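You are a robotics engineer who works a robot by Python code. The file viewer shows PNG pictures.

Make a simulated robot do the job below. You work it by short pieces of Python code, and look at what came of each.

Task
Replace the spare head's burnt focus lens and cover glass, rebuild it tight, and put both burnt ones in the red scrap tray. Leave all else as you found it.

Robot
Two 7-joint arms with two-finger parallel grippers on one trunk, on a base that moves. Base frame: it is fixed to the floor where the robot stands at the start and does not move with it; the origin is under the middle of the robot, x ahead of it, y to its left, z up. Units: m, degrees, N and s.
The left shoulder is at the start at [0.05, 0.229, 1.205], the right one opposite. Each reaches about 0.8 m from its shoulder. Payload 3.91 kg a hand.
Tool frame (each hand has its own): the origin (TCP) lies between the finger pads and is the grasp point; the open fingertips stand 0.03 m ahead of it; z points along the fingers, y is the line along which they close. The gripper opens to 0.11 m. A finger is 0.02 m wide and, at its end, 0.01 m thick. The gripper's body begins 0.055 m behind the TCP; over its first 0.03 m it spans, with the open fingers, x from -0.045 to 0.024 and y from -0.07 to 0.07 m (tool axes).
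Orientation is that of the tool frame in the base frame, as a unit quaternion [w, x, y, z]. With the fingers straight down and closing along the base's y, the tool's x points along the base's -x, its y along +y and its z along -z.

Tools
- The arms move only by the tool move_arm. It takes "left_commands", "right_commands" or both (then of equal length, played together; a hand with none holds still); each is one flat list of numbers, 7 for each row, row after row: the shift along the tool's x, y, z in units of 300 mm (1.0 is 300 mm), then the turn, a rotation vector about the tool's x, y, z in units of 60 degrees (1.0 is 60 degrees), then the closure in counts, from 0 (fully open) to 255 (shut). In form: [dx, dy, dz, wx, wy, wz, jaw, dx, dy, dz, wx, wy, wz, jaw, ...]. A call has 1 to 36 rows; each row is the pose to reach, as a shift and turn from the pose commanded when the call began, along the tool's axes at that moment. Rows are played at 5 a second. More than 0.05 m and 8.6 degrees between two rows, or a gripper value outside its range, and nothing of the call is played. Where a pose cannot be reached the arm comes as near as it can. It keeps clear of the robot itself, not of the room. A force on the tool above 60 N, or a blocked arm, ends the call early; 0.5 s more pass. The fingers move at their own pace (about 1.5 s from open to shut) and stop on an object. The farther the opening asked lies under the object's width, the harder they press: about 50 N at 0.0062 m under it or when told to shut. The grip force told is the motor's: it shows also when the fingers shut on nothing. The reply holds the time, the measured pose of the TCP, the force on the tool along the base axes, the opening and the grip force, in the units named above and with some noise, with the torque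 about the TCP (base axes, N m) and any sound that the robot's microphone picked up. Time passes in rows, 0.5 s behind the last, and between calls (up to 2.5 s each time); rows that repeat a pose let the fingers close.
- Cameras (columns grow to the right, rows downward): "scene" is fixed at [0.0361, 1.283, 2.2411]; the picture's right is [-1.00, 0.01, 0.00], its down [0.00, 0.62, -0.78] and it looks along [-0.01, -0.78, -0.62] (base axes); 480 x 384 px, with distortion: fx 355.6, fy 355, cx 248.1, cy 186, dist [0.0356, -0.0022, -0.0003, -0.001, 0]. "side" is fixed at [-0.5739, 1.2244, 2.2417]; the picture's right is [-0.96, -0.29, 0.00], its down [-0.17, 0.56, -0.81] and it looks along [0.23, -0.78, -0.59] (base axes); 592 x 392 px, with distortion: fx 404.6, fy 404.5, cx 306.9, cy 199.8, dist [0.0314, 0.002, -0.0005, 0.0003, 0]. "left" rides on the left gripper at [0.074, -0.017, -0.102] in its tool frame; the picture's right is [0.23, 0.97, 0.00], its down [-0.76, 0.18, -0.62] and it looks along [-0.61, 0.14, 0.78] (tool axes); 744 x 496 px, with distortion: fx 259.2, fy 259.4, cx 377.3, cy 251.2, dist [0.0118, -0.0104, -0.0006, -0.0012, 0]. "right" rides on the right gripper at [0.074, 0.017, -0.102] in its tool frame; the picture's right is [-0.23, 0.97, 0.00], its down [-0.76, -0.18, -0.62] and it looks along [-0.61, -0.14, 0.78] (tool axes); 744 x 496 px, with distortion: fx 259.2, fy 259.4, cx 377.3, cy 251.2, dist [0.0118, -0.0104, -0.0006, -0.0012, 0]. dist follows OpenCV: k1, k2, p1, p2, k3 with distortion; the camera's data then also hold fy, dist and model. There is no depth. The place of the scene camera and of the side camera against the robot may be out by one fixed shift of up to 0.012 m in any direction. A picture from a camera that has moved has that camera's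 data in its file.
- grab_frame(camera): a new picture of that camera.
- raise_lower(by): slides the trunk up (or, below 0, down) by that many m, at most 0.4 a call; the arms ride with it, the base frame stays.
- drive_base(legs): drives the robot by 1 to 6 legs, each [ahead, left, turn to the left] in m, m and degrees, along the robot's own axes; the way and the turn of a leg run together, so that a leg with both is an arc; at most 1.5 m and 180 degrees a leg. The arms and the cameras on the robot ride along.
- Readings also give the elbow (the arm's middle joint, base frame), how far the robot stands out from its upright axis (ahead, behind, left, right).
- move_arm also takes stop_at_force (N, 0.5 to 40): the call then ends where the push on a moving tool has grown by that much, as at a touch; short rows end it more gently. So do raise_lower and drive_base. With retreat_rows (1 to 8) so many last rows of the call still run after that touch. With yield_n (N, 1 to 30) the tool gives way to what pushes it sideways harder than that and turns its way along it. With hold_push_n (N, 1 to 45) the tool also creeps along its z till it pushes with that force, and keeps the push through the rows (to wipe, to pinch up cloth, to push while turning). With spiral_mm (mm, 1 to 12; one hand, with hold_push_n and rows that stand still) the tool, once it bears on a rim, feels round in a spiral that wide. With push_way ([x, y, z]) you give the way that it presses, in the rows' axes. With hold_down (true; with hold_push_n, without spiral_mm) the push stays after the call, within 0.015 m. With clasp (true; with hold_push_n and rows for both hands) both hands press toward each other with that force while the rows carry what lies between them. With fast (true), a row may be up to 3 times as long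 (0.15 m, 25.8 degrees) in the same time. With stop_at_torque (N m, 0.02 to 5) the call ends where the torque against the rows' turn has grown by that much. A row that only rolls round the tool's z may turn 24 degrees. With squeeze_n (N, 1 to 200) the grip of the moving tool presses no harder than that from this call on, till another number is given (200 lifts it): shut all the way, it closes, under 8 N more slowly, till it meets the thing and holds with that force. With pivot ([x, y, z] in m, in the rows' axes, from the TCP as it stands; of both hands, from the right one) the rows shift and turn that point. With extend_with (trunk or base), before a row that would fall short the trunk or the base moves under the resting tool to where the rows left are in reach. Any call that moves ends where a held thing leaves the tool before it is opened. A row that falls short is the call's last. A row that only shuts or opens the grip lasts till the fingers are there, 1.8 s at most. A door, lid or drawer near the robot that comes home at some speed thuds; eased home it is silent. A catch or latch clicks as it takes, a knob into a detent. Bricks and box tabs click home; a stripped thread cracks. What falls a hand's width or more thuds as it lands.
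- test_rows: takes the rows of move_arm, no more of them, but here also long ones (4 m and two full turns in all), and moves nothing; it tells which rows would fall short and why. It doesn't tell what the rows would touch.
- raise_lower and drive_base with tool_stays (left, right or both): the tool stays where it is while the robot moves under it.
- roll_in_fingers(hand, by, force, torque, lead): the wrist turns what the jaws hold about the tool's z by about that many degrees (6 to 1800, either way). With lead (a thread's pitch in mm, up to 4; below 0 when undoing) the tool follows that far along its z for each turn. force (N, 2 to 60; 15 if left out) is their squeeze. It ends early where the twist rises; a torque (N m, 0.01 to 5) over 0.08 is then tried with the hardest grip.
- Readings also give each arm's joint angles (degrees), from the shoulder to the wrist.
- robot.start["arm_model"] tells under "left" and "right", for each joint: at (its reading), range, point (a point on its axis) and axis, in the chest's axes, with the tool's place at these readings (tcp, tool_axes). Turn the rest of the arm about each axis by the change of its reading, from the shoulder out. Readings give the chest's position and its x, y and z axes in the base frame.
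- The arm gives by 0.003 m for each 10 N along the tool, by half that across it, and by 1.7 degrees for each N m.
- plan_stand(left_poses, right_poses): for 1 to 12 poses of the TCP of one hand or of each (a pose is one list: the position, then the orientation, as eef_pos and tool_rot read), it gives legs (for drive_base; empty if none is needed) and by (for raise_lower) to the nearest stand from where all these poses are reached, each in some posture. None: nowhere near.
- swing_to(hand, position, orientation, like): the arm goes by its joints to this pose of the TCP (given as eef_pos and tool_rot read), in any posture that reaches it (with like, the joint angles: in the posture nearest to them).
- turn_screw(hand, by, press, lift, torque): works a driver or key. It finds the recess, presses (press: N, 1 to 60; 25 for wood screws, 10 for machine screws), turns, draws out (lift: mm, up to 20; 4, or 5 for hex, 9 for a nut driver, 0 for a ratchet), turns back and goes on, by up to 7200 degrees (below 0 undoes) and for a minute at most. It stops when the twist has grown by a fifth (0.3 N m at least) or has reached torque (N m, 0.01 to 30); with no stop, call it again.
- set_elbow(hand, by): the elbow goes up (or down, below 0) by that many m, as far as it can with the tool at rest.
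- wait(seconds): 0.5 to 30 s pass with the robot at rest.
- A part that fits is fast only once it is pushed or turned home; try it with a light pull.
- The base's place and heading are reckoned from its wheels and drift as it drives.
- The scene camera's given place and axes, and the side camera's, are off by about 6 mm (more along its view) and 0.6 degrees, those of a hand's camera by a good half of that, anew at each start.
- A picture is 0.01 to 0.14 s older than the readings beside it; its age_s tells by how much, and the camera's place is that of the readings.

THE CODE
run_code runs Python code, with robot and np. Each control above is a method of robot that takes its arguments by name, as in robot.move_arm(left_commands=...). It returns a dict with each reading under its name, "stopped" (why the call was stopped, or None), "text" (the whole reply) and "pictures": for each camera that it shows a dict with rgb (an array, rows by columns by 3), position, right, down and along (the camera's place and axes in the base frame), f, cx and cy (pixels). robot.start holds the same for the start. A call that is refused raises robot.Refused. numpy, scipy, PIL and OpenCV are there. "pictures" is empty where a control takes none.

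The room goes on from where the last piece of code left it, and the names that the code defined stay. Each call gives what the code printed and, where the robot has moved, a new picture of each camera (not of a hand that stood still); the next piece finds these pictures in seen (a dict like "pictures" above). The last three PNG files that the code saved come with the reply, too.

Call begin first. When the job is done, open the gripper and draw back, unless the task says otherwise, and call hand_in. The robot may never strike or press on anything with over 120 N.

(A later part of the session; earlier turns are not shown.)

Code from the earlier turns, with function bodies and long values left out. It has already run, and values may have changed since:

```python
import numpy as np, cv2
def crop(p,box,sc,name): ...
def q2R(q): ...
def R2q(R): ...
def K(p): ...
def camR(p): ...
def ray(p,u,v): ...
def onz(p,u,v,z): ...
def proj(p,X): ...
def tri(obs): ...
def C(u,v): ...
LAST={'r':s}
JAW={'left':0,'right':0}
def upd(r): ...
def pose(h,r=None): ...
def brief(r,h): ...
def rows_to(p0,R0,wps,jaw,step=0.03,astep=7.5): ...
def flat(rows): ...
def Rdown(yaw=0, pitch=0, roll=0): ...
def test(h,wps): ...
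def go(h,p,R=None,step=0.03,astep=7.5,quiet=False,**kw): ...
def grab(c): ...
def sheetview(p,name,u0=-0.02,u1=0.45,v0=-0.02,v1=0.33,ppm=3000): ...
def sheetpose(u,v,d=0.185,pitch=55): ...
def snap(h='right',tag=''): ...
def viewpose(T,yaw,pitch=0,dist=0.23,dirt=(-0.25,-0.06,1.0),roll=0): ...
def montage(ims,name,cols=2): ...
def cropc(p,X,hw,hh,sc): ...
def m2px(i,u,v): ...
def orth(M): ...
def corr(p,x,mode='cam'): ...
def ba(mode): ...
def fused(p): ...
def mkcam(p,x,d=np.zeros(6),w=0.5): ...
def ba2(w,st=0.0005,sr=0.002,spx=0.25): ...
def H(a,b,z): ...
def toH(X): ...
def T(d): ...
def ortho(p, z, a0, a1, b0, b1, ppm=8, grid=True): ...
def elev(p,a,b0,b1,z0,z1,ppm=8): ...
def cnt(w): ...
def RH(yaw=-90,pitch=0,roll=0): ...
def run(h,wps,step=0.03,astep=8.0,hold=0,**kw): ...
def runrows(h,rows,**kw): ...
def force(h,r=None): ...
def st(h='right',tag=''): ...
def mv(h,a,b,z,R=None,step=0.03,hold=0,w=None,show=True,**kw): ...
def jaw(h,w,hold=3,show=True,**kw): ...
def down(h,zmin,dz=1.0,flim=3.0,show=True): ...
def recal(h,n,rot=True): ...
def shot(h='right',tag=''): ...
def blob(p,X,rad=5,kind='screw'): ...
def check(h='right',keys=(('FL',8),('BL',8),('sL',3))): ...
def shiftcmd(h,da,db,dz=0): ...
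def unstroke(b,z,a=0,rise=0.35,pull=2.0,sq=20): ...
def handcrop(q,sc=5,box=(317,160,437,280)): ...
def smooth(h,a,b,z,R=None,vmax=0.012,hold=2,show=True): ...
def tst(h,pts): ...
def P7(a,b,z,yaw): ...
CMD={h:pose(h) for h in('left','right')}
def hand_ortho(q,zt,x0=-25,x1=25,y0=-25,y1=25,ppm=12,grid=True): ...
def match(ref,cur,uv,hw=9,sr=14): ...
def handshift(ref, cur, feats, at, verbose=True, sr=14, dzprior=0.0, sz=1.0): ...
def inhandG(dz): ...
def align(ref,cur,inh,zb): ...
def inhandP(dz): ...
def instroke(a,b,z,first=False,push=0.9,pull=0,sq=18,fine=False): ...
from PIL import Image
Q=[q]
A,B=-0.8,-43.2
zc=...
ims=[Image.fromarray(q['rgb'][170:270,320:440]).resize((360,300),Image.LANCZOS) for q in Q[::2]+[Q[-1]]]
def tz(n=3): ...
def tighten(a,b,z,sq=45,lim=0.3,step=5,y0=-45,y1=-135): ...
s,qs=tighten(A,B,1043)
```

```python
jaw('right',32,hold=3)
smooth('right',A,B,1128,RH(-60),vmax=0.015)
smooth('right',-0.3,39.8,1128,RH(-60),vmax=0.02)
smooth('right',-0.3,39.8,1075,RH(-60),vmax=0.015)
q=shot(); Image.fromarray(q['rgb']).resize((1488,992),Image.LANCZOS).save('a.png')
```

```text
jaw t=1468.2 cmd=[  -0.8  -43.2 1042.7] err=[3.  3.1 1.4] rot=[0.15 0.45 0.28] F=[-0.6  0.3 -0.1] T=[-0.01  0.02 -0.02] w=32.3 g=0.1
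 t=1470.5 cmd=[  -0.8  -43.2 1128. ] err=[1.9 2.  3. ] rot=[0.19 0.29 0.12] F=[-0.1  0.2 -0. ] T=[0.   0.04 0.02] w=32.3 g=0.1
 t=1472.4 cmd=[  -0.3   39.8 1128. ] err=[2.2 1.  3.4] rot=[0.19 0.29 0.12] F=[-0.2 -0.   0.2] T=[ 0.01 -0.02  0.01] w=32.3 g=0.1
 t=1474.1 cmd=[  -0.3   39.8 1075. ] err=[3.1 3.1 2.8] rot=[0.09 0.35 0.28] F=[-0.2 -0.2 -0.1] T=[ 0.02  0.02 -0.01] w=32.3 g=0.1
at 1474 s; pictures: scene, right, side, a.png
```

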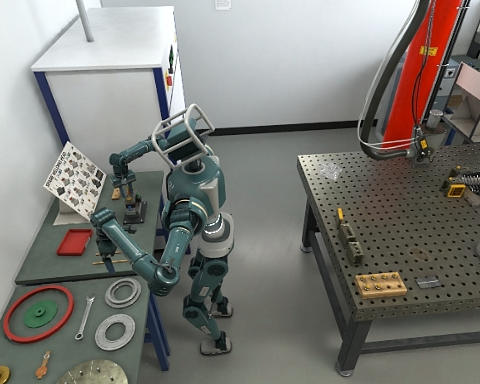

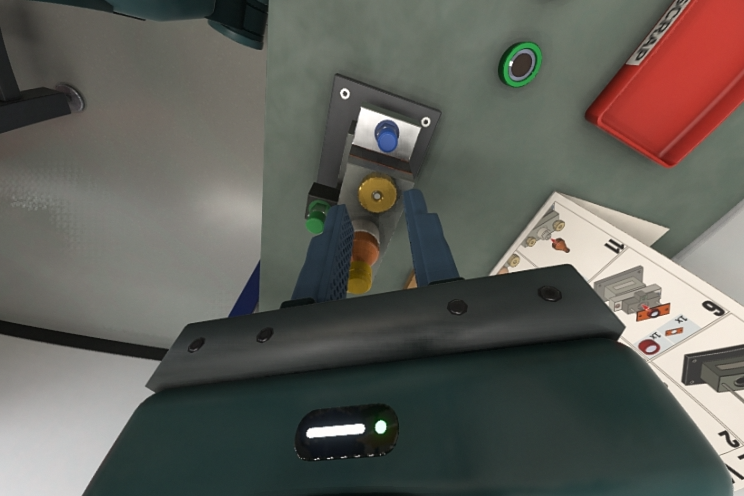

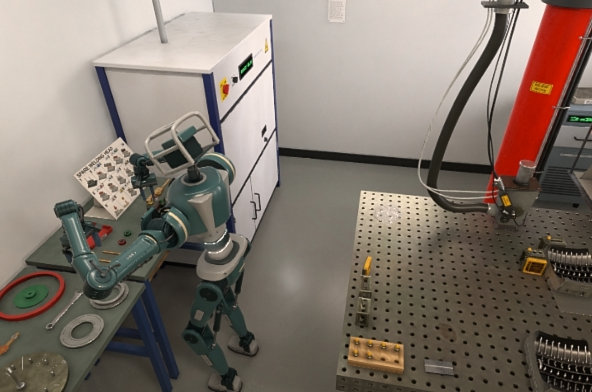

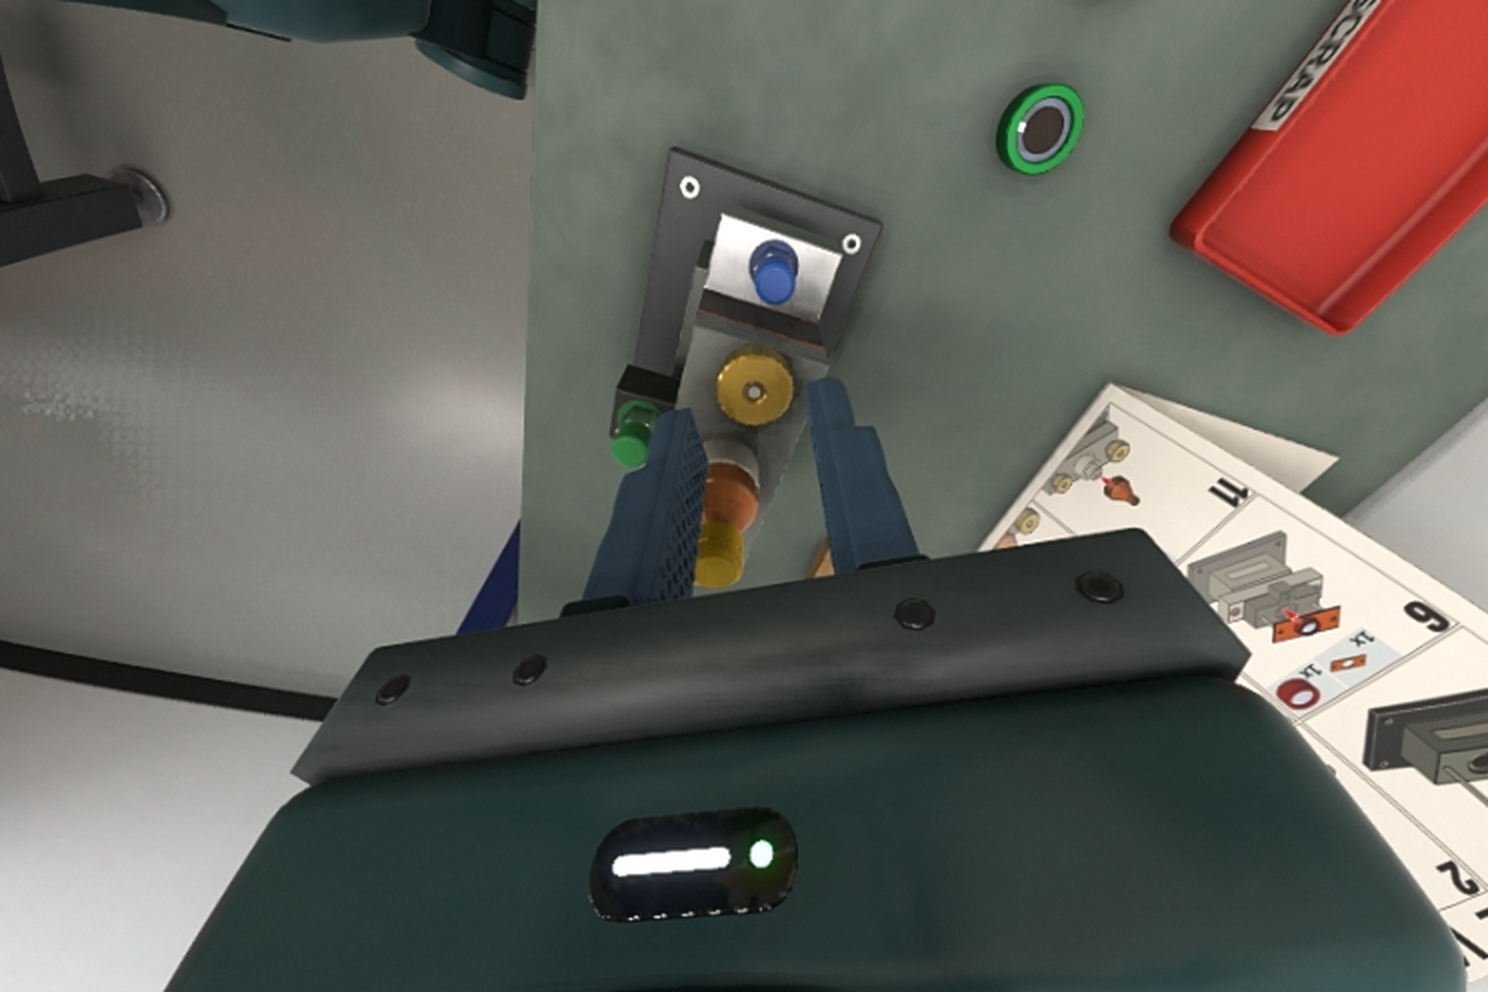

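```python
smooth('right',-0.3,39.8,1052,RH(-60),vmax=0.008)
c=down('right',1043,dz=3,flim=3); print(c)
if not c:
    s,qs=tighten(-0.3,39.8,1043,step=4,y0=-60,y1=-132)
    print(s)
```

```text
t=1475.6 cmd=[  -0.3   39.8 1052. ] err=[3.1 3.5 3.1] rot=[0.19 0.29 0.28] F=[ 0.3  0.5 -0.3] T=[-0.01  0.02  0.  ] w=32.3 g=0.0
 t=1476.5 cmd=[  -0.3   39.8 1049. ] err=[2.5 3.8 3.1] rot=[0.09 0.35 0.28] F=[ 0.1  0.1 -0.2] T=[-0.01  0.01 -0.02] w=32.3 g=0.1
 t=1477.4 cmd=[  -0.3   39.8 1046. ] err=[2.8 2.8 2.6] rot=[0.09 0.35 0.28] F=[ 0.1 -0.3 -0. ] T=[ 0.01 -0.    0.02] w=32.3 g=0.1
 t=1478.3 cmd=[  -0.3   39.8 1043. ] err=[1.7 3.4 2. ] rot=[0.09 0.35 0.28] F=[ 0.3  0.2 -0.2] T=[-0.04 -0.01  0.  ] w=32.3 g=0.0
False
jaw t=1481.4 cmd=[  -0.3   39.8 1043. ] err=[1.4 3.1 2.1] rot=[0.09 0.35 0.28] F=[-0.  -0.1  0.2] T=[-0.   -0.01  0.  ] w=23.4 g=50.3
[(-64, 0.08, 23.2), (-68, 0.13, 23.2), (-72, 0.37, 23.1)]
 t=1485.3 cmd=[  -0.3   39.8 1042.7] err=[2.2 3.2 2. ] rot=[0.16 0.02 0.78] F=[ 0.3 -0.2  2.5] T=[ 0.02 -0.03  0.37] w=23.1 g=49.5
True
at 1485 s; pictures: scene, right, side
```

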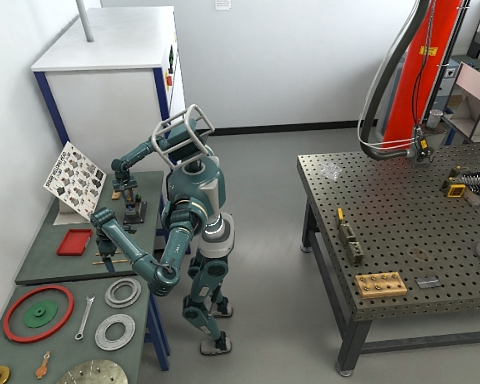

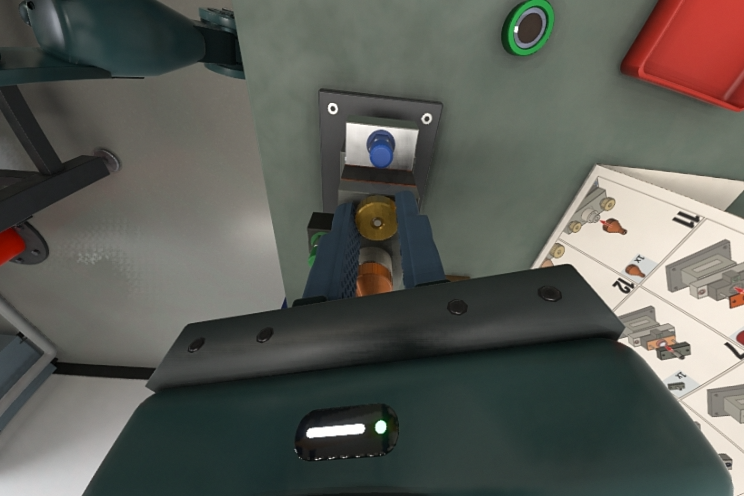

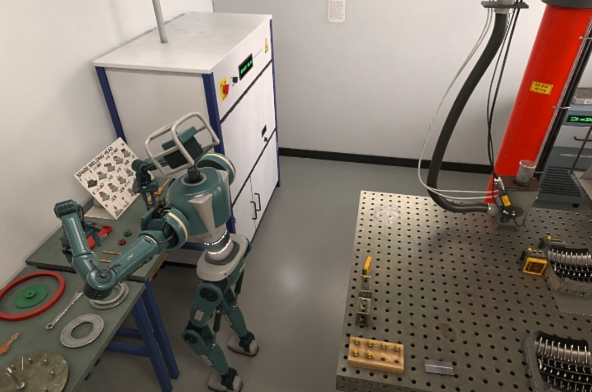

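```python
jaw('right',33,hold=3)
smooth('right',-0.3,39.8,1128,RH(-72),vmax=0.015)
q0=shot(); Image.fromarray(q0['rgb']).save('b.png')
tst('right',[(100,141,1128,-90),(100,141,1000,-90),(106,141,912,-90)])
tst('right',[(100,141,1128,-90),(100,141,1000,-90),(95,205,1000,-90),(95,205,912,-90)])
for p in [(235,160,925,-90,0),(245,170,925,-90,0),(245,220,925,-90,0),(245,170,925,0,0),(245,170,925,0,20),(245,220,925,0,20),(245,220,925,0,30)]:
    tst('right',[(100,141,1128,-90),(100,141,1000,-90),p])
print(LAST['r']['text'])
```

```text
jaw t=1486.5 cmd=[  -0.3   39.8 1042.7] err=[2.1 3.8 1.1] rot=[ 0.09 -0.07  0.37] F=[0.  0.  0.4] T=[ 0.02  0.03 -0.02] w=33.3 g=0.0
 t=1489.1 cmd=[  -0.3   39.8 1128. ] err=[1.8 2.7 2.9] rot=[ 0.09 -0.07  0.27] F=[-0.2  0.1 -0.5] T=[ 0.    0.02 -0.02] w=33.3 g=0.1
(106, 141, 912, -90) every row is in reach
(95, 205, 912, -90) every row is in reach
(235, 160, 925, -90, 0) right hand would fall short: row 10 (row 10: the arm is stretched; short by 0.026 m and 0.0 degrees; no clear posture reaches the last pose from here; it does with the base 0.1 m ahead and 0.0 to the left; it does with the tool turned by [23.0, -19.0, 0.0] degrees about the base axes; with extend_with the robot looks for a place from which the rows are in reach)
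(245, 170, 925, -90, 0) right hand would fall short: row 10 (row 10: the arm is stretched; short by 0.039 m and 0.0 degrees; no clear posture reaches the last pose from here; it does with the base 0.1 m ahead and 0.0 to the left; it does with the tool turned by [3.0, -30.0, 0.0] degrees about the base axes; with extend_with the robot looks for a place from which the rows are in reach)
(245, 220, 925, -90, 0) right hand would fall short: row 9, 10 (row 9: the arm is stretched; short by 0.008 m and 0.0 degrees; no clear posture reaches the last pose from here; it does with the base 0.1 m ahead and 0.0 to the left and the trunk moved by -0.15; with extend_with the robot looks for a place from which the rows are in reach)
(245, 170, 925, 0, 0) right hand would fall short: row 10, 11 (row 10: joint 4 at its end (1 is at the shoulder); short by 0.005 m and 2.0 degrees; no clear posture reaches the last pose from here; it does with the base 0.1 m ahead and 0.0 to the left; it does with the tool turned by [3.0, -30.0, 0.0] degrees about the base axes; with extend_with the robot looks for a place from which the rows are in reach)
(245, 170, 925, 0, 20) every row is in reach
(245, 220, 925, 0, 20) every row is in reach
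(245, 220, 925, 0, 30) every row is in reach
t: 1489.1
left_eef_pos: [0.5295, 0.3967, 1.1995]
left_tool_rot: [0.0, -0.003, 1.0, 0.0]
left_ft_force: [-0.2, -0.1, 0.6]
left_mean force: [0.19, -0.12, -0.19]
left_ft_torque: [0.02, 0.01, -0.03]
left_gripper_width: 0.11
left_finger_force: 0.0
left_joint angles: [167.4, 86.5, -135.8, 124.3, -68.0, 113.4, -139.3]
left_elbow: [0.3133, 0.5554, 1.2659]
right_eef_pos: [0.6555, -0.1275, 1.1309]
right_tool_rot: [0.0, 0.542, 0.841, 0.001]
right_ft_force: [-0.1, -0.4, -0.6]
right_mean force: [-0.24, 0.11, -0.5]
right_ft_torque: [0.0, 0.02, -0.02]
right_gripper_width: 0.0333
right_finger_force: 0.1
right_joint angles: [94.8, 41.8, -79.6, 110.7, -81.7, 101.3, -43.9]
right_elbow: [0.5401, -0.3979, 1.2588]
right joints allow a turn about the tool's z of: [220.0, -130.0]
trunk travel left (down, up): [-0.455, 0.048]
robot x, y, heading: [0.2425, 0.0228, 0.6]
stands out: [0.473, 0.295, 0.601, 0.484]
chest position: [0.2424, 0.0208, 1.2348]
chest axes: [[1.0, 0.0068, -0.0001], [-0.0068, 1.0, 0.0], [0.0001, 0.0, 1.0]]
at 1489 s; pictures: scene, right, side, b.png
```

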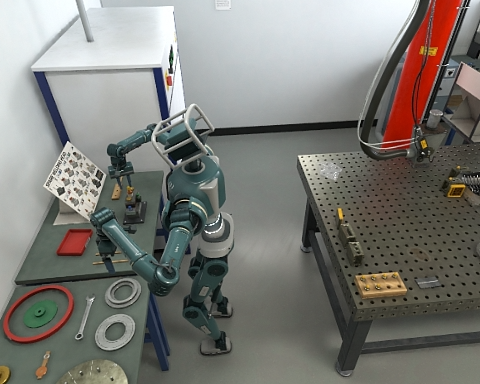

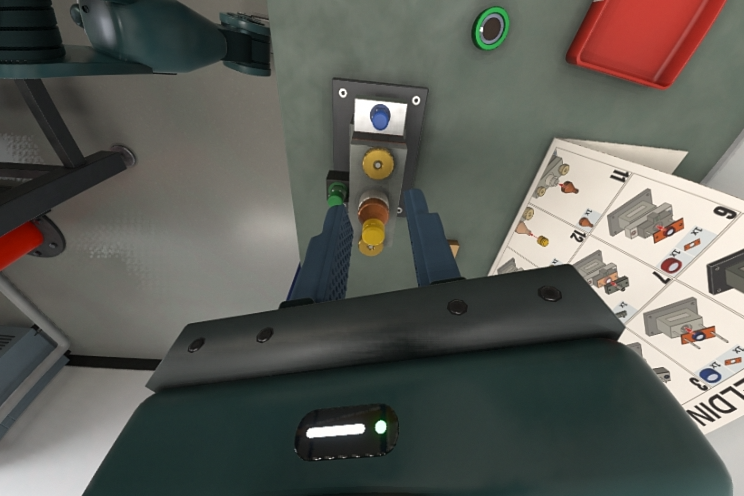

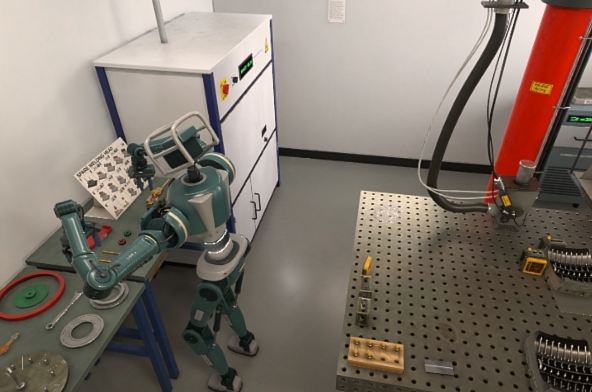

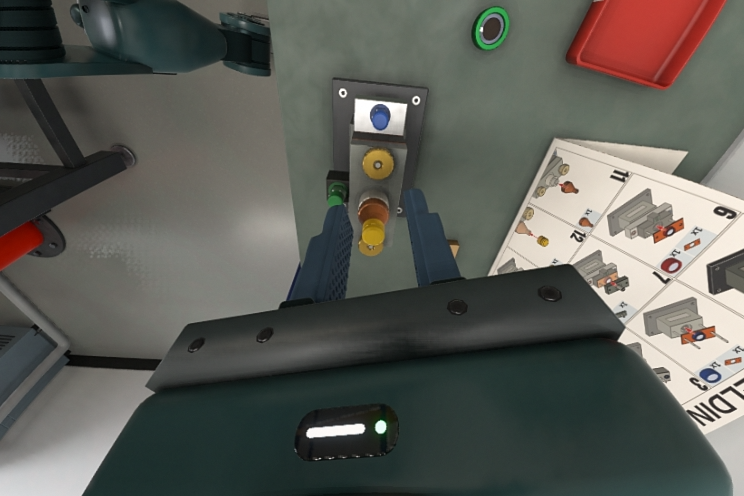

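```python
tst('right',[(90,150,1128,-72),(90,160,1100,0,20),(90,160,1020,0,20),(96,141,912,0,20),(96,141,1000,0,20),(250,170,1000,0,20),(250,170,914,0,20)])
smooth('right',90,150,1128,RH(-72),vmax=0.025)
smooth('right',90,165,1100,RH(0,20),vmax=0.025)
print(toH(np.array(LAST['r']['right_elbow'])),LAST['r']['right_joint angles'])
jaw('right',46,hold=1)
smooth('right',95,170,1040,RH(0,20),vmax=0.02)
print(toH(np.array(LAST['r']['right_elbow'])),LAST['r']['right_joint angles'])
q=shot()
ortho(q,891,60,340,80,320,4).save('a.png')
```

```text
(250, 170, 914, 0, 20) every row is in reach
 t=1491.3 cmd=[  90.  150. 1128.] err=[3.4 2.6 2.2] rot=[ 0.02 -0.16  0.37] F=[-0.   0.2 -0.2] T=[ 0.01  0.03 -0.02] w=33.3 g=0.0
 t=1495.2 cmd=[  90.  165. 1100.] err=[2.8 1.7 2.8] rot=[ 0.25  0.5  -0.15] F=[ 0.1 -0.2 -0.1] T=[-0.01  0.02  0.03] w=33.3 g=0.0
[ -78.1 -113.3 1266.1] [95.5, 19.5, -88.2, 97.8, -103.1, 86.9, -107.0]
jaw t=1496.0 cmd=[  90.  165. 1100.] err=[2.8 1.7 2.8] rot=[ 0.25  0.5  -0.15] F=[0.2 0.1 0.3] T=[-0.03 -0.02 -0.02] w=46.2 g=0.1
 t=1497.5 cmd=[  95.  170. 1040.] err=[3.5 4.3 1.9] rot=[ 0.25  0.5  -0.15] F=[ 0.5 -0.  -0. ] T=[-0.03  0.01  0.  ] w=46.2 g=0.1
[ -76.9 -108.7 1235.2] [90.1, 18.1, -92.4, 96.5, -109.1, 81.8, -105.4]
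at 1498 s; pictures: scene, right, side, a.png
```

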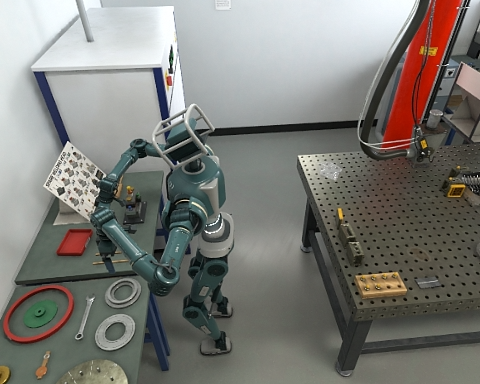

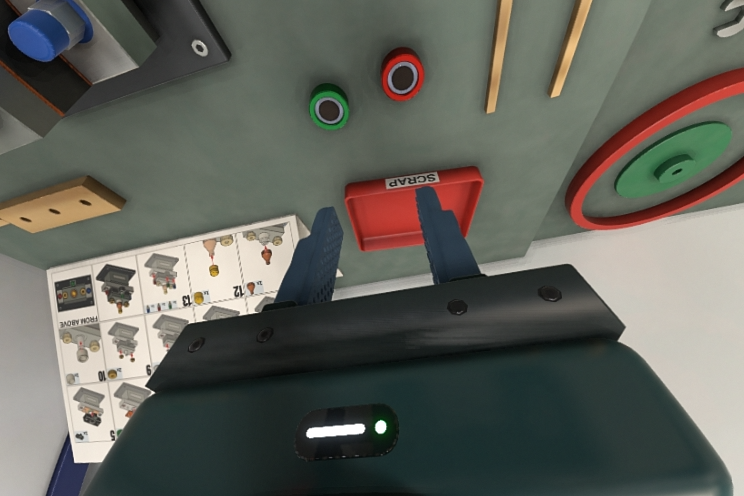

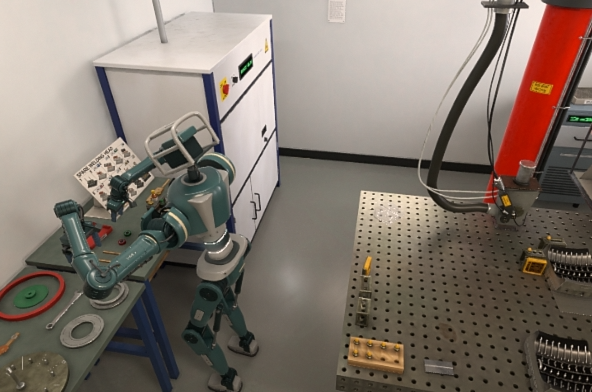

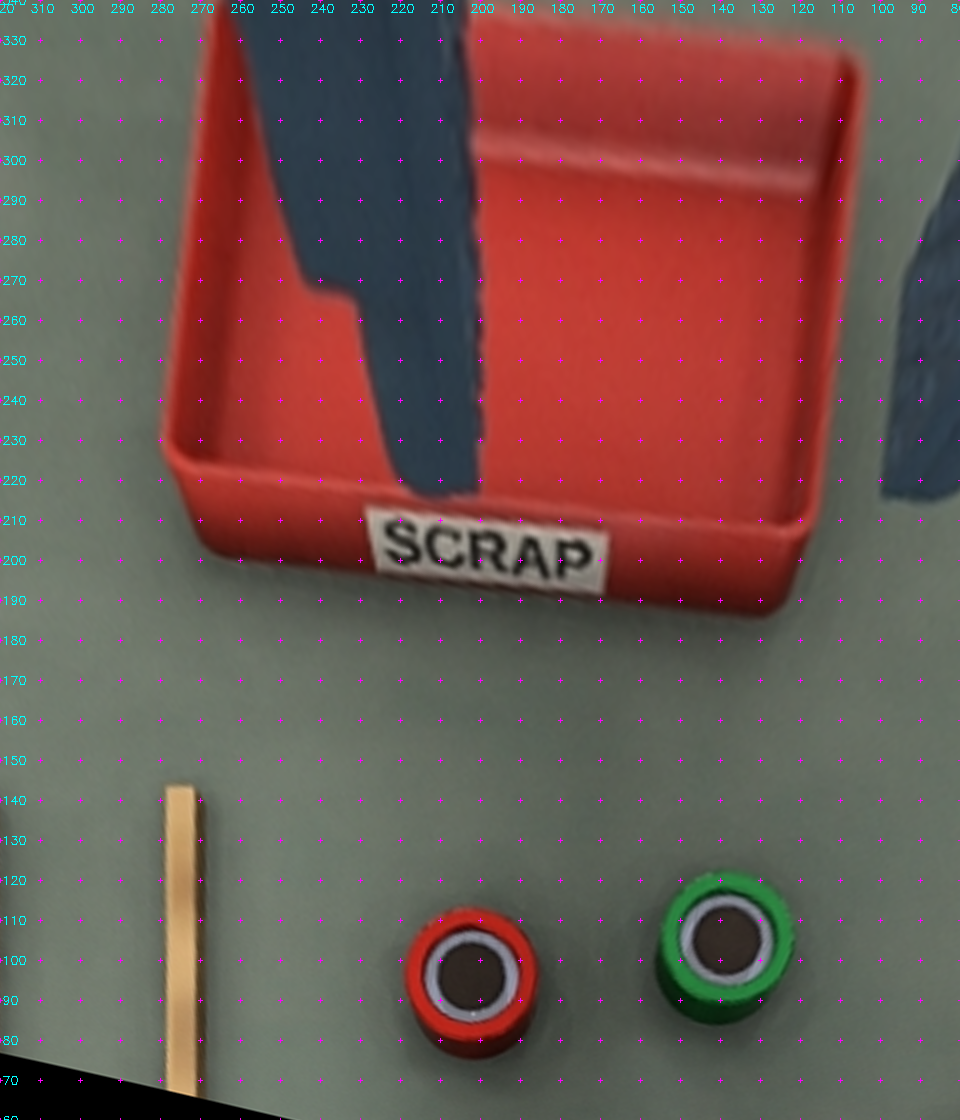

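```python
smooth('right',97,139,945,RH(0,20),vmax=0.015)
print(toH(np.array(LAST['r']['right_elbow'])),LAST['r']['right_joint angles'])
q=shot()
ortho(q,891,70,150,100,240,8).save('a.png')
```

```text
t=1500.2 cmd=[ 97. 139. 945.] err=[1.  3.3 4.1] rot=[ 0.25  0.5  -0.15] F=[0.1 0.  0.1] T=[ 0.01 -0.01 -0.02] w=46.2 g=0.1
[ -87.  -124.1 1188. ] [81.5, 22.0, -98.9, 95.7, -118.6, 72.5, -105.5]
at 1500 s; pictures: scene, right, side, a.png
```

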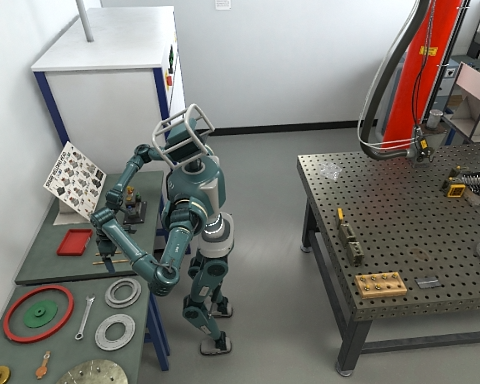

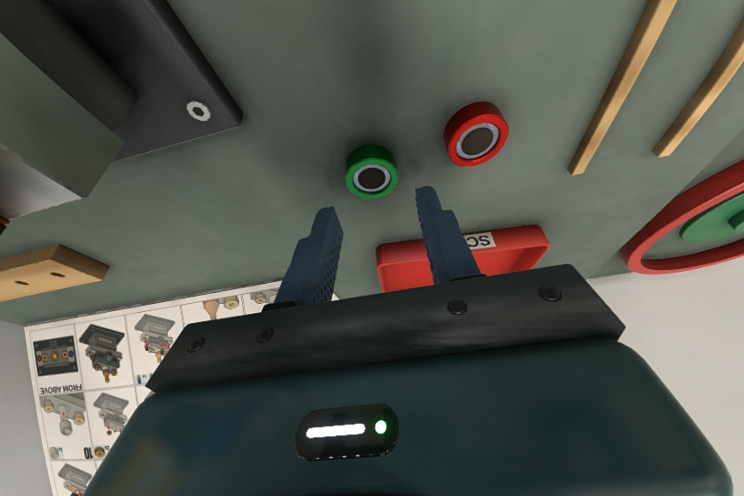

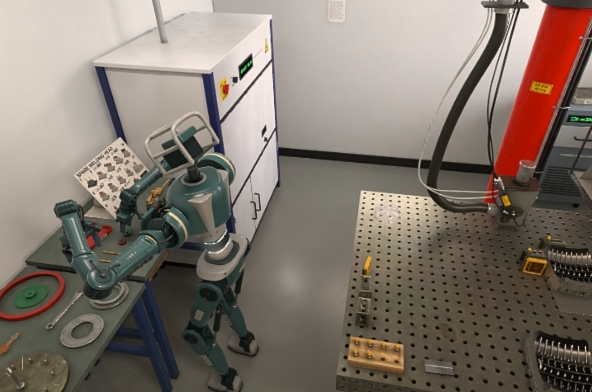

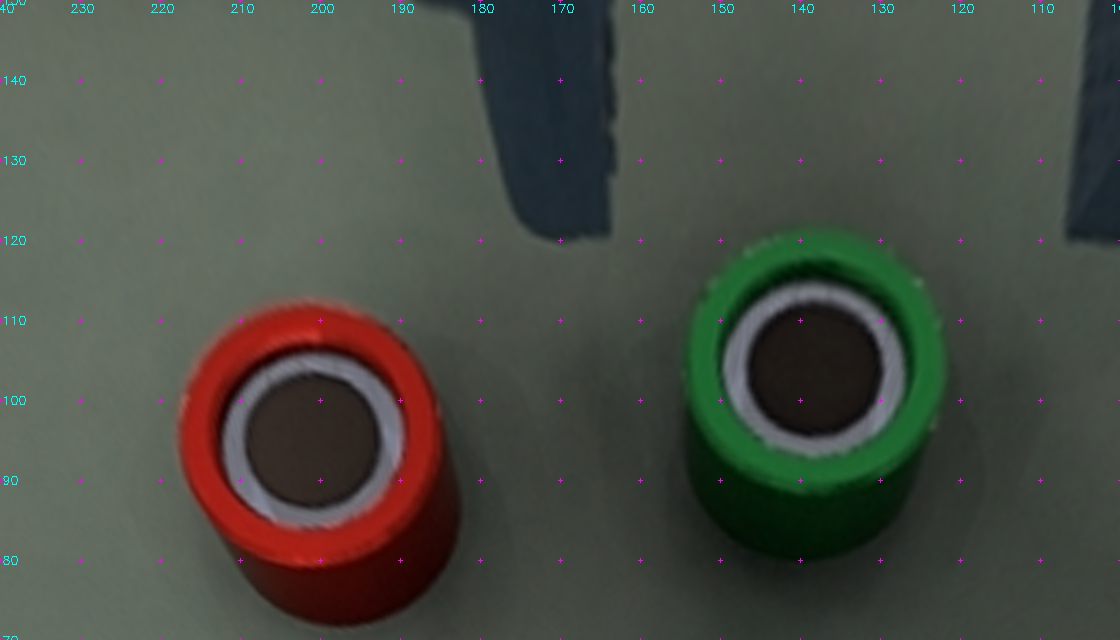

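```python
am=robot.start['arm_model']['right']
js=am['joints'] if 'joints' in am else am
try:
    print([np.round(np.linalg.norm(np.array(j['point'])-np.array(am['tcp'])),3) for j in js])
except Exception as e: print(am)
smooth('right',96,138.3,922,RH(0,20),vmax=0.008)
c=down('right',913,dz=3,flim=3); print(c)
print(toH(np.array(LAST['r']['right_elbow'])))
jaw('right',0,hold=4,squeeze_n=15)
q=shot(); Image.fromarray(q['rgb'][120:320,250:500]).resize((1000,800),Image.LANCZOS).save('a.png')
```

```text
{'at': [73.87, 54.67, -52.25, 126.0, -83.0, 115.16, -110.18], 'range': [[-66.0, 170.0], [-23.0, 147.0], [-147.0, 147.0], [2.0, 144.0], [-164.0, 164.0], [-115.0, 115.0], [-172.0, 172.0]], 'point': [[0.05, -0.1646, 0.0], [0.05, -0.229, 0.0], [0.1017, -0.3049, -0.0149], [0.238, -0.4728, -0.0416], [0.2863, -0.3991, 0.0014], [0.35, -0.2258, 0.0882], [0.35, -0.2258, 0.0332]], 'axis': [[0.0, -1.0, 0.0], [-0.2778, 0.0, -0.9606], [0.5555, -0.8159, -0.1607], [-0.2602, -0.354, 0.8983], [0.3124, 0.8494, 0.4253], [-0.9385, 0.3452, 0.0], [0.0001, 0.0001, -1.0]], 'slides': [False, False, False, False, False, False, False], 'tcp': [0.35, -0.2258, -0.1018], 'tool_axes': [[-1.0, 0.0002, -0.0001], [0.0002, 1.0, 0.0001], [0.0001, 0.0001, -1.0]]}
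 t=1501.7 cmd=[ 96.  138.3 922. ] err=[0.8 4.3 1. ] rot=[ 0.25  0.5  -0.15] F=[-0.2  0.1 -0.4] T=[-0.01  0.01  0.02] w=46.2 g=0.0
 t=1502.6 cmd=[ 96.  138.3 919. ] err=[1.9 3.9 2.8] rot=[ 0.25  0.5  -0.15] F=[-0.2 -0.3  0. ] T=[-0.01  0.   -0.01] w=46.2 g=0.1
 t=1503.5 cmd=[ 96.  138.3 916. ] err=[1.4 4.5 0.9] rot=[ 0.25  0.5  -0.15] F=[ 0.2 -0.2  0.1] T=[ 0.02  0.02 -0.02] w=46.2 g=0.1
 t=1504.4 cmd=[ 96.  138.3 913. ] err=[1.2 5.3 4.3] rot=[ 0.25  0.5  -0.15] F=[-0.2 -0.2 -0. ] T=[-0.01  0.01  0.  ] w=46.2 g=0.0
False
[ -90.1 -123.2 1172.7]
jaw t=1506.6 cmd=[ 96.  138.3 913. ] err=[1.2 5.4 4.3] rot=[ 0.37  0.49 -0.13] F=[ 0.  -0.1  0.1] T=[ 0.04 -0.01  0.02] w=33.2 g=9.5
at 1507 s; pictures: scene, right, side, a.png
```

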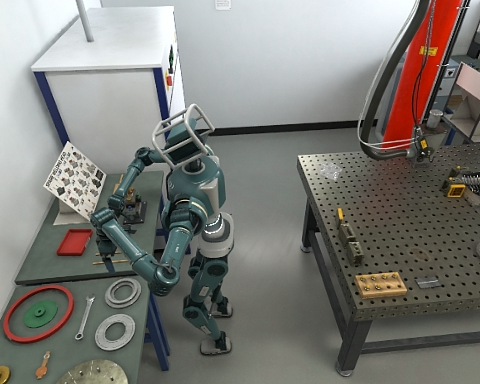

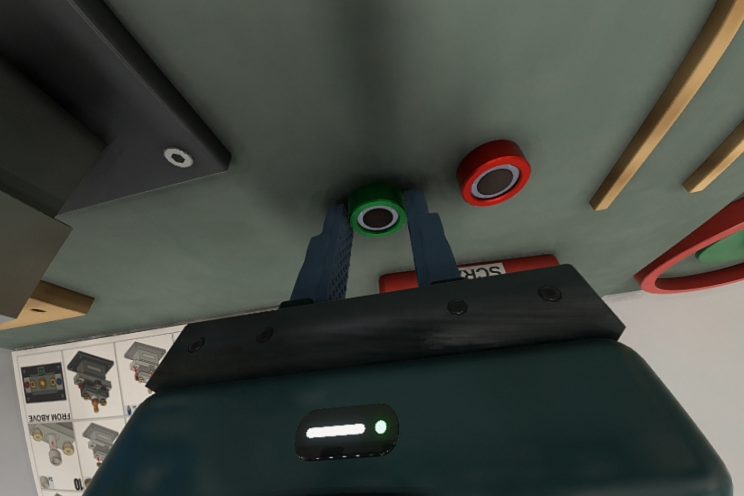

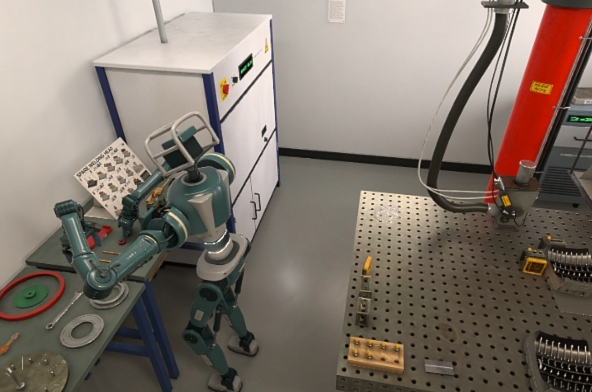

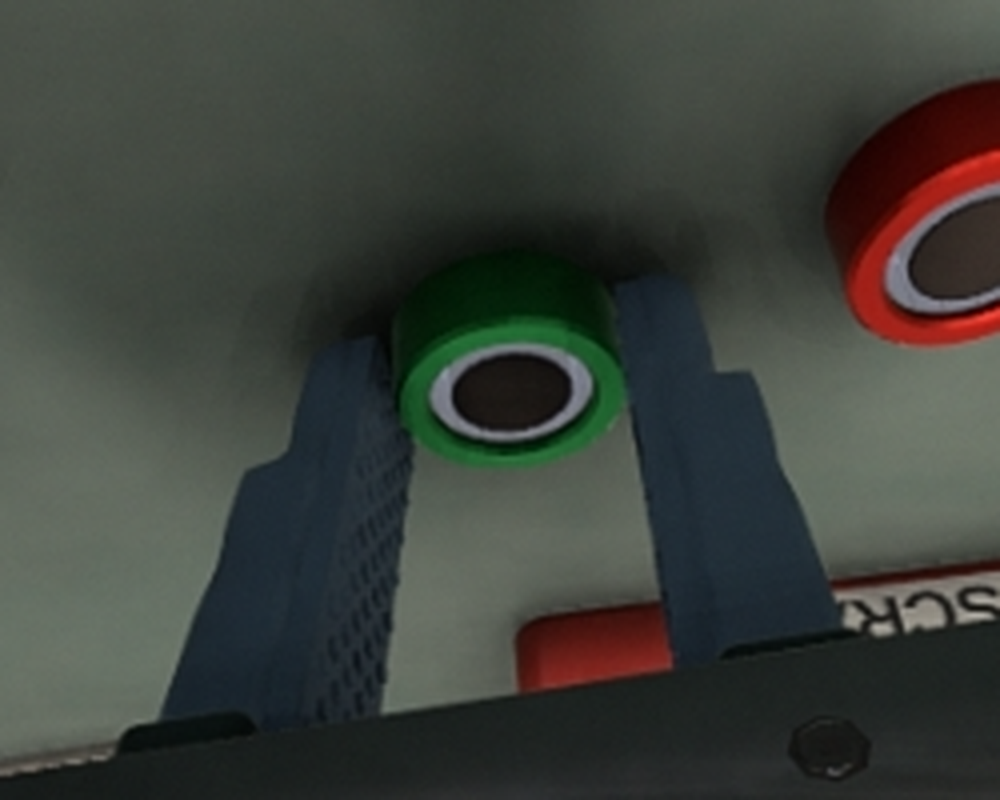

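```python
def clear():
    p,R=pose('right'); w=toH(p-0.19*R[:,2]); e=toH(np.array(LAST['r']['right_elbow']))
    t=np.linspace(0,1,101)[:,None]; P=w*(1-t)+e*t; d=np.linalg.norm(P-np.array([0,0,1067]),axis=1)
    print('wrist',w,'elbow',e,'axis to cap',d.min().round(0),'at',t[d.argmin(),0],LAST['r']['right_joint angles'])
clear()
jaw('right',46,hold=2)
smooth('right',96,138.3,950,RH(0,20),vmax=0.01); clear()
r=robot.set_elbow(hand='right',by=0.08); print(r['text']); LAST['r']=r
st(); clear()
```

```text
wrist [  33.7  142.7 1096.4] elbow [ -90.1 -123.2 1172.7] axis to cap 71.0 at 0.43 [78.4, 21.3, -100.8, 93.5, -121.6, 69.6, -104.9]
jaw t=1507.6 cmd=[ 96.  138.3 913. ] err=[1.2 5.3 4.3] rot=[ 0.37  0.49 -0.13] F=[ 0.3 -0.2  0.2] T=[-0.01  0.    0.01] w=46.2 g=0.0
 t=1509.3 cmd=[ 96.  138.3 950. ] err=[1.9 3.8 2.8] rot=[ 0.37  0.49 -0.13] F=[-0.4 -0.3  0.3] T=[0.01 0.02 0.01] w=46.2 g=0.1
wrist [  34.5  141.1 1131.9] elbow [ -86.6 -128.3 1190.4] axis to cap 95.0 at 0.42 [82.0, 22.4, -98.6, 96.3, -118.0, 73.0, -105.6]
t: 1510.5
left_eef_pos: [0.5294, 0.3966, 1.1998]
left_tool_rot: [0.0, -0.003, 1.0, 0.0]
left_ft_force: [0.1, 0.0, 0.6]
left_ft_torque: [0.01, -0.04, 0.0]
left_gripper_width: 0.11
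left_finger_force: 0.0
left_joint angles: [167.7, 85.7, -135.5, 123.7, -67.2, 113.6, -139.3]
left_elbow: [0.3117, 0.5585, 1.2634]
right_eef_pos: [0.7416, -0.0188, 0.9534]
right_tool_rot: [0.172, -0.056, 0.984, 0.012]
right_ft_force: [0.7, 0.0, 0.1]
right_ft_torque: [0.01, 0.0, -0.04]
right_gripper_width: 0.0462
right_finger_force: 0.0
right_joint angles: [87.4, 21.8, -104.4, 96.7, -114.2, 68.9, -104.0]
right_elbow: [0.59, -0.301, 1.2091]
trunk travel left (down, up): [-0.455, 0.048]
robot x, y, heading: [0.2424, 0.0228, 0.6]
stands out: [0.523, 0.295, 0.601, 0.389]
chest position: [0.2425, 0.0207, 1.2294]
chest axes: [[1.0, 0.0068, 0.0], [-0.0068, 1.0, 0.0001], [0.0, -0.0001, 1.0]]
 t=1510.5 cmd=[ 96.  138.3 950. ] err=[2.8 3.1 3.4] rot=[0.25 0.16 0.43] F=[ 0.7 -0.1  0.1] T=[ 0.01 -0.   -0.04] w=46.2 g=0.0
wrist [  34.3  140.1 1132.1] elbow [ -82.1 -123.  1209.1] axis to cap 103.0 at 0.4 [87.4, 21.8, -104.4, 96.7, -114.2, 68.9, -104.0]
at 1511 s; pictures: scene, right, side
```

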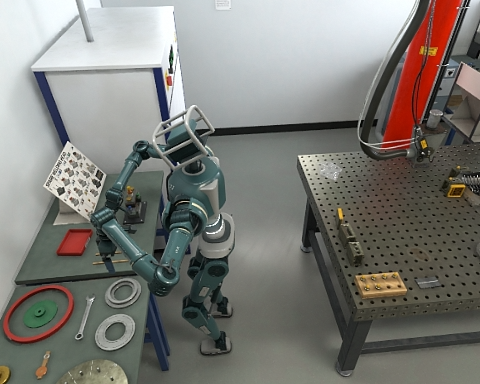

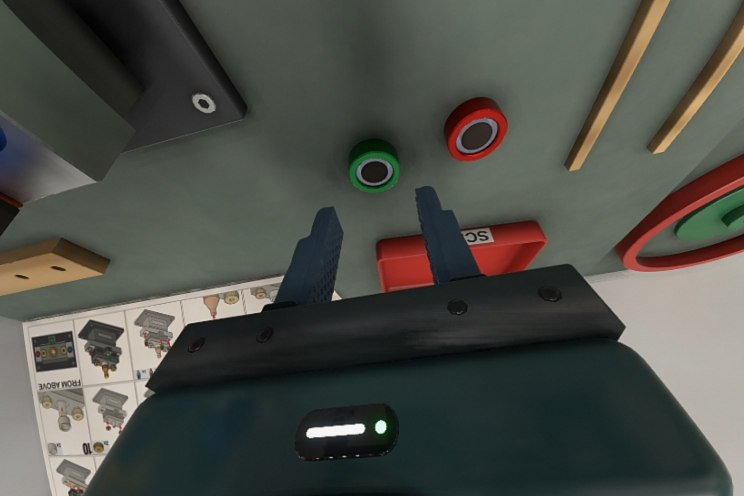

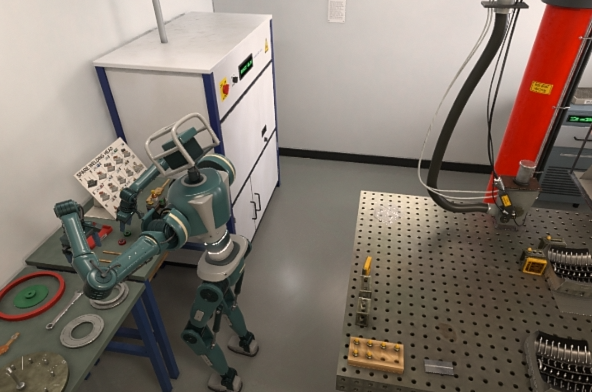

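```python
smooth('right',98.5,138.8,920,RH(0,15),vmax=0.008); clear()
c=down('right',911,dz=3,flim=2.5); print(c); clear()
jaw('right',0,hold=4,squeeze_n=18)
q=shot(); Image.fromarray(q['rgb'][120:320,250:500]).resize((750,600),Image.LANCZOS).save('a.png')
smooth('right',98.5,138.8,925,vmax=0.006)
q=shot(); Image.fromarray(q['rgb'][120:320,250:500]).resize((750,600),Image.LANCZOS).save('b.png')
```

```text
t=1512.3 cmd=[ 98.5 138.8 920. ] err=[0.8 3.8 3. ] rot=[ 0.46 -0.21 -0.06] F=[ 0.4  0.3 -0. ] T=[-0.01  0.01 -0.02] w=46.2 g=0.0
wrist [  49.4  141.2 1106.3] elbow [ -81.5 -117.  1193.9] axis to cap 83.0 at 0.43 [84.2, 19.6, -104.8, 90.7, -110.9, 67.6, -108.0]
 t=1513.2 cmd=[ 98.5 138.8 917. ] err=[1.5 4.5 2.2] rot=[ 0.46 -0.21 -0.06] F=[0.4 0.1 0.1] T=[-0.04  0.   -0.02] w=46.2 g=0.0
 t=1514.1 cmd=[ 98.5 138.8 914. ] err=[3.1 5.9 1.5] rot=[ 0.46 -0.21 -0.06] F=[0.  0.1 0.2] T=[-0.02 -0.01 -0.01] w=46.2 g=0.1
 t=1515.0 cmd=[ 98.5 138.8 911. ] err=[1.  3.8 2.6] rot=[ 0.46 -0.21 -0.06] F=[-0.1 -0.3 -0.1] T=[ 0.01  0.04 -0.01] w=46.2 g=0.1
False
wrist [  49.6  141.2 1096.9] elbow [ -78.3 -114.6 1190.3] axis to cap 77.0 at 0.44 [83.3, 19.6, -105.3, 90.2, -111.7, 66.8, -107.9]
jaw t=1517.2 cmd=[ 98.5 138.8 911. ] err=[1.1 3.8 2.8] rot=[ 0.49  0.24 -0.05] F=[-0.2  0.1  0.2] T=[ 0.02 -0.01  0.  ] w=32.5 g=14.8
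 t=1518.5 cmd=[ 98.5 138.8 925. ] err=[1.5 3.7 1.9] rot=[0.47 0.24 0.06] F=[ 0.6  0.2 -0.8] T=[0.   0.01 0.  ] w=32.5 g=14.8
at 1519 s; pictures: scene, right, side, a.png, b.png
```

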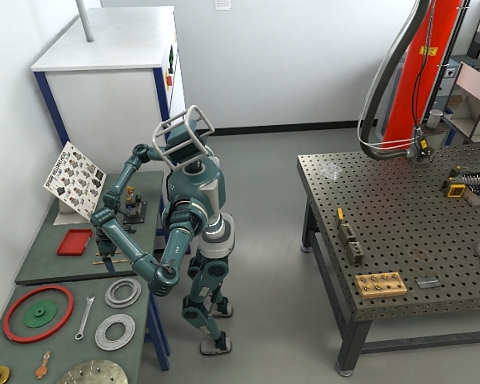

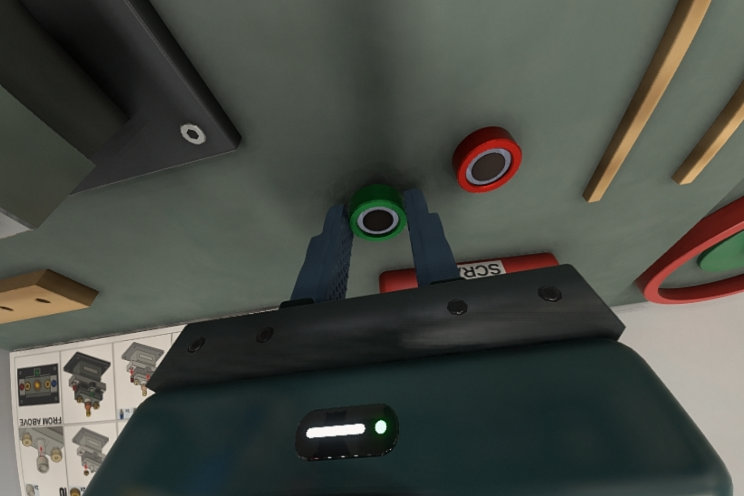

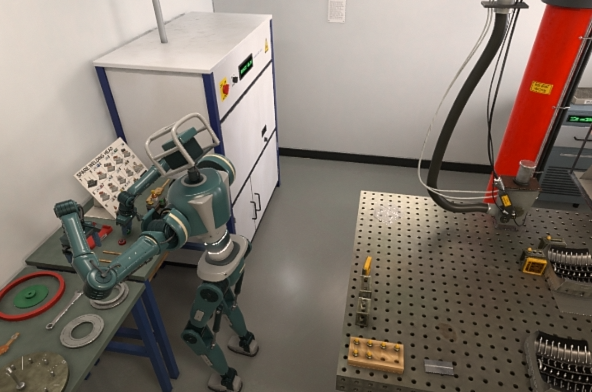

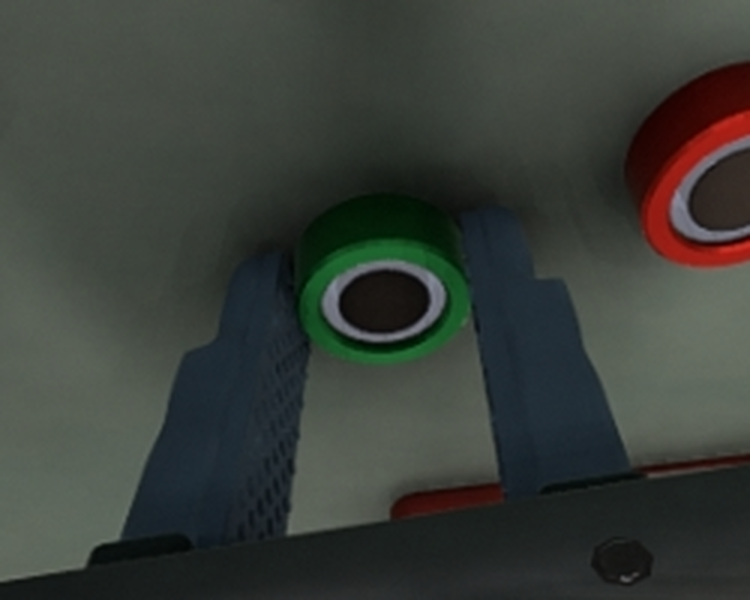

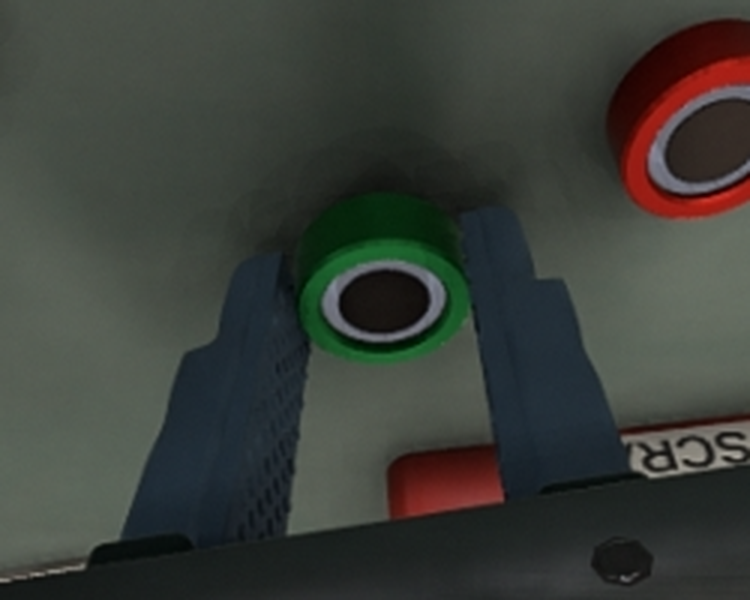

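```python
smooth('right',98.5,138.8,975,vmax=0.012)
tst('right',[(246,170,975,0,20),(246,170,912,0,20)])
smooth('right',246,170,975,RH(0,20),vmax=0.015); clear()
q=shot()
montage([ortho(q,882,180,340,100,300,4),ortho(q,905,180,340,100,300,4)],'a.png',2)
```

```text
t=1520.4 cmd=[ 98.5 138.8 975. ] err=[1.9 3.4 3.2] rot=[ 0.49  0.24 -0.05] F=[-0.3 -0.4 -0.2] T=[ 0.01 -0.   -0.01] w=32.5 g=14.5
(246, 170, 912, 0, 20) every row is in reach
 t=1524.1 cmd=[246. 170. 975.] err=[2.2 2.6 2.8] rot=[ 0.33  0.15 -0.02] F=[-0.   0.1 -0.3] T=[ 0.02  0.01 -0.01] w=32.5 g=14.9
wrist [ 183.7  171.6 1156.5] elbow [ -58.2   -7.4 1201.6] axis to cap 129.0 at 0.77 [85.3, -1.3, -97.8, 44.1, -101.2, 66.0, -136.4]
at 1524 s; pictures: scene, right, side, a.png
```

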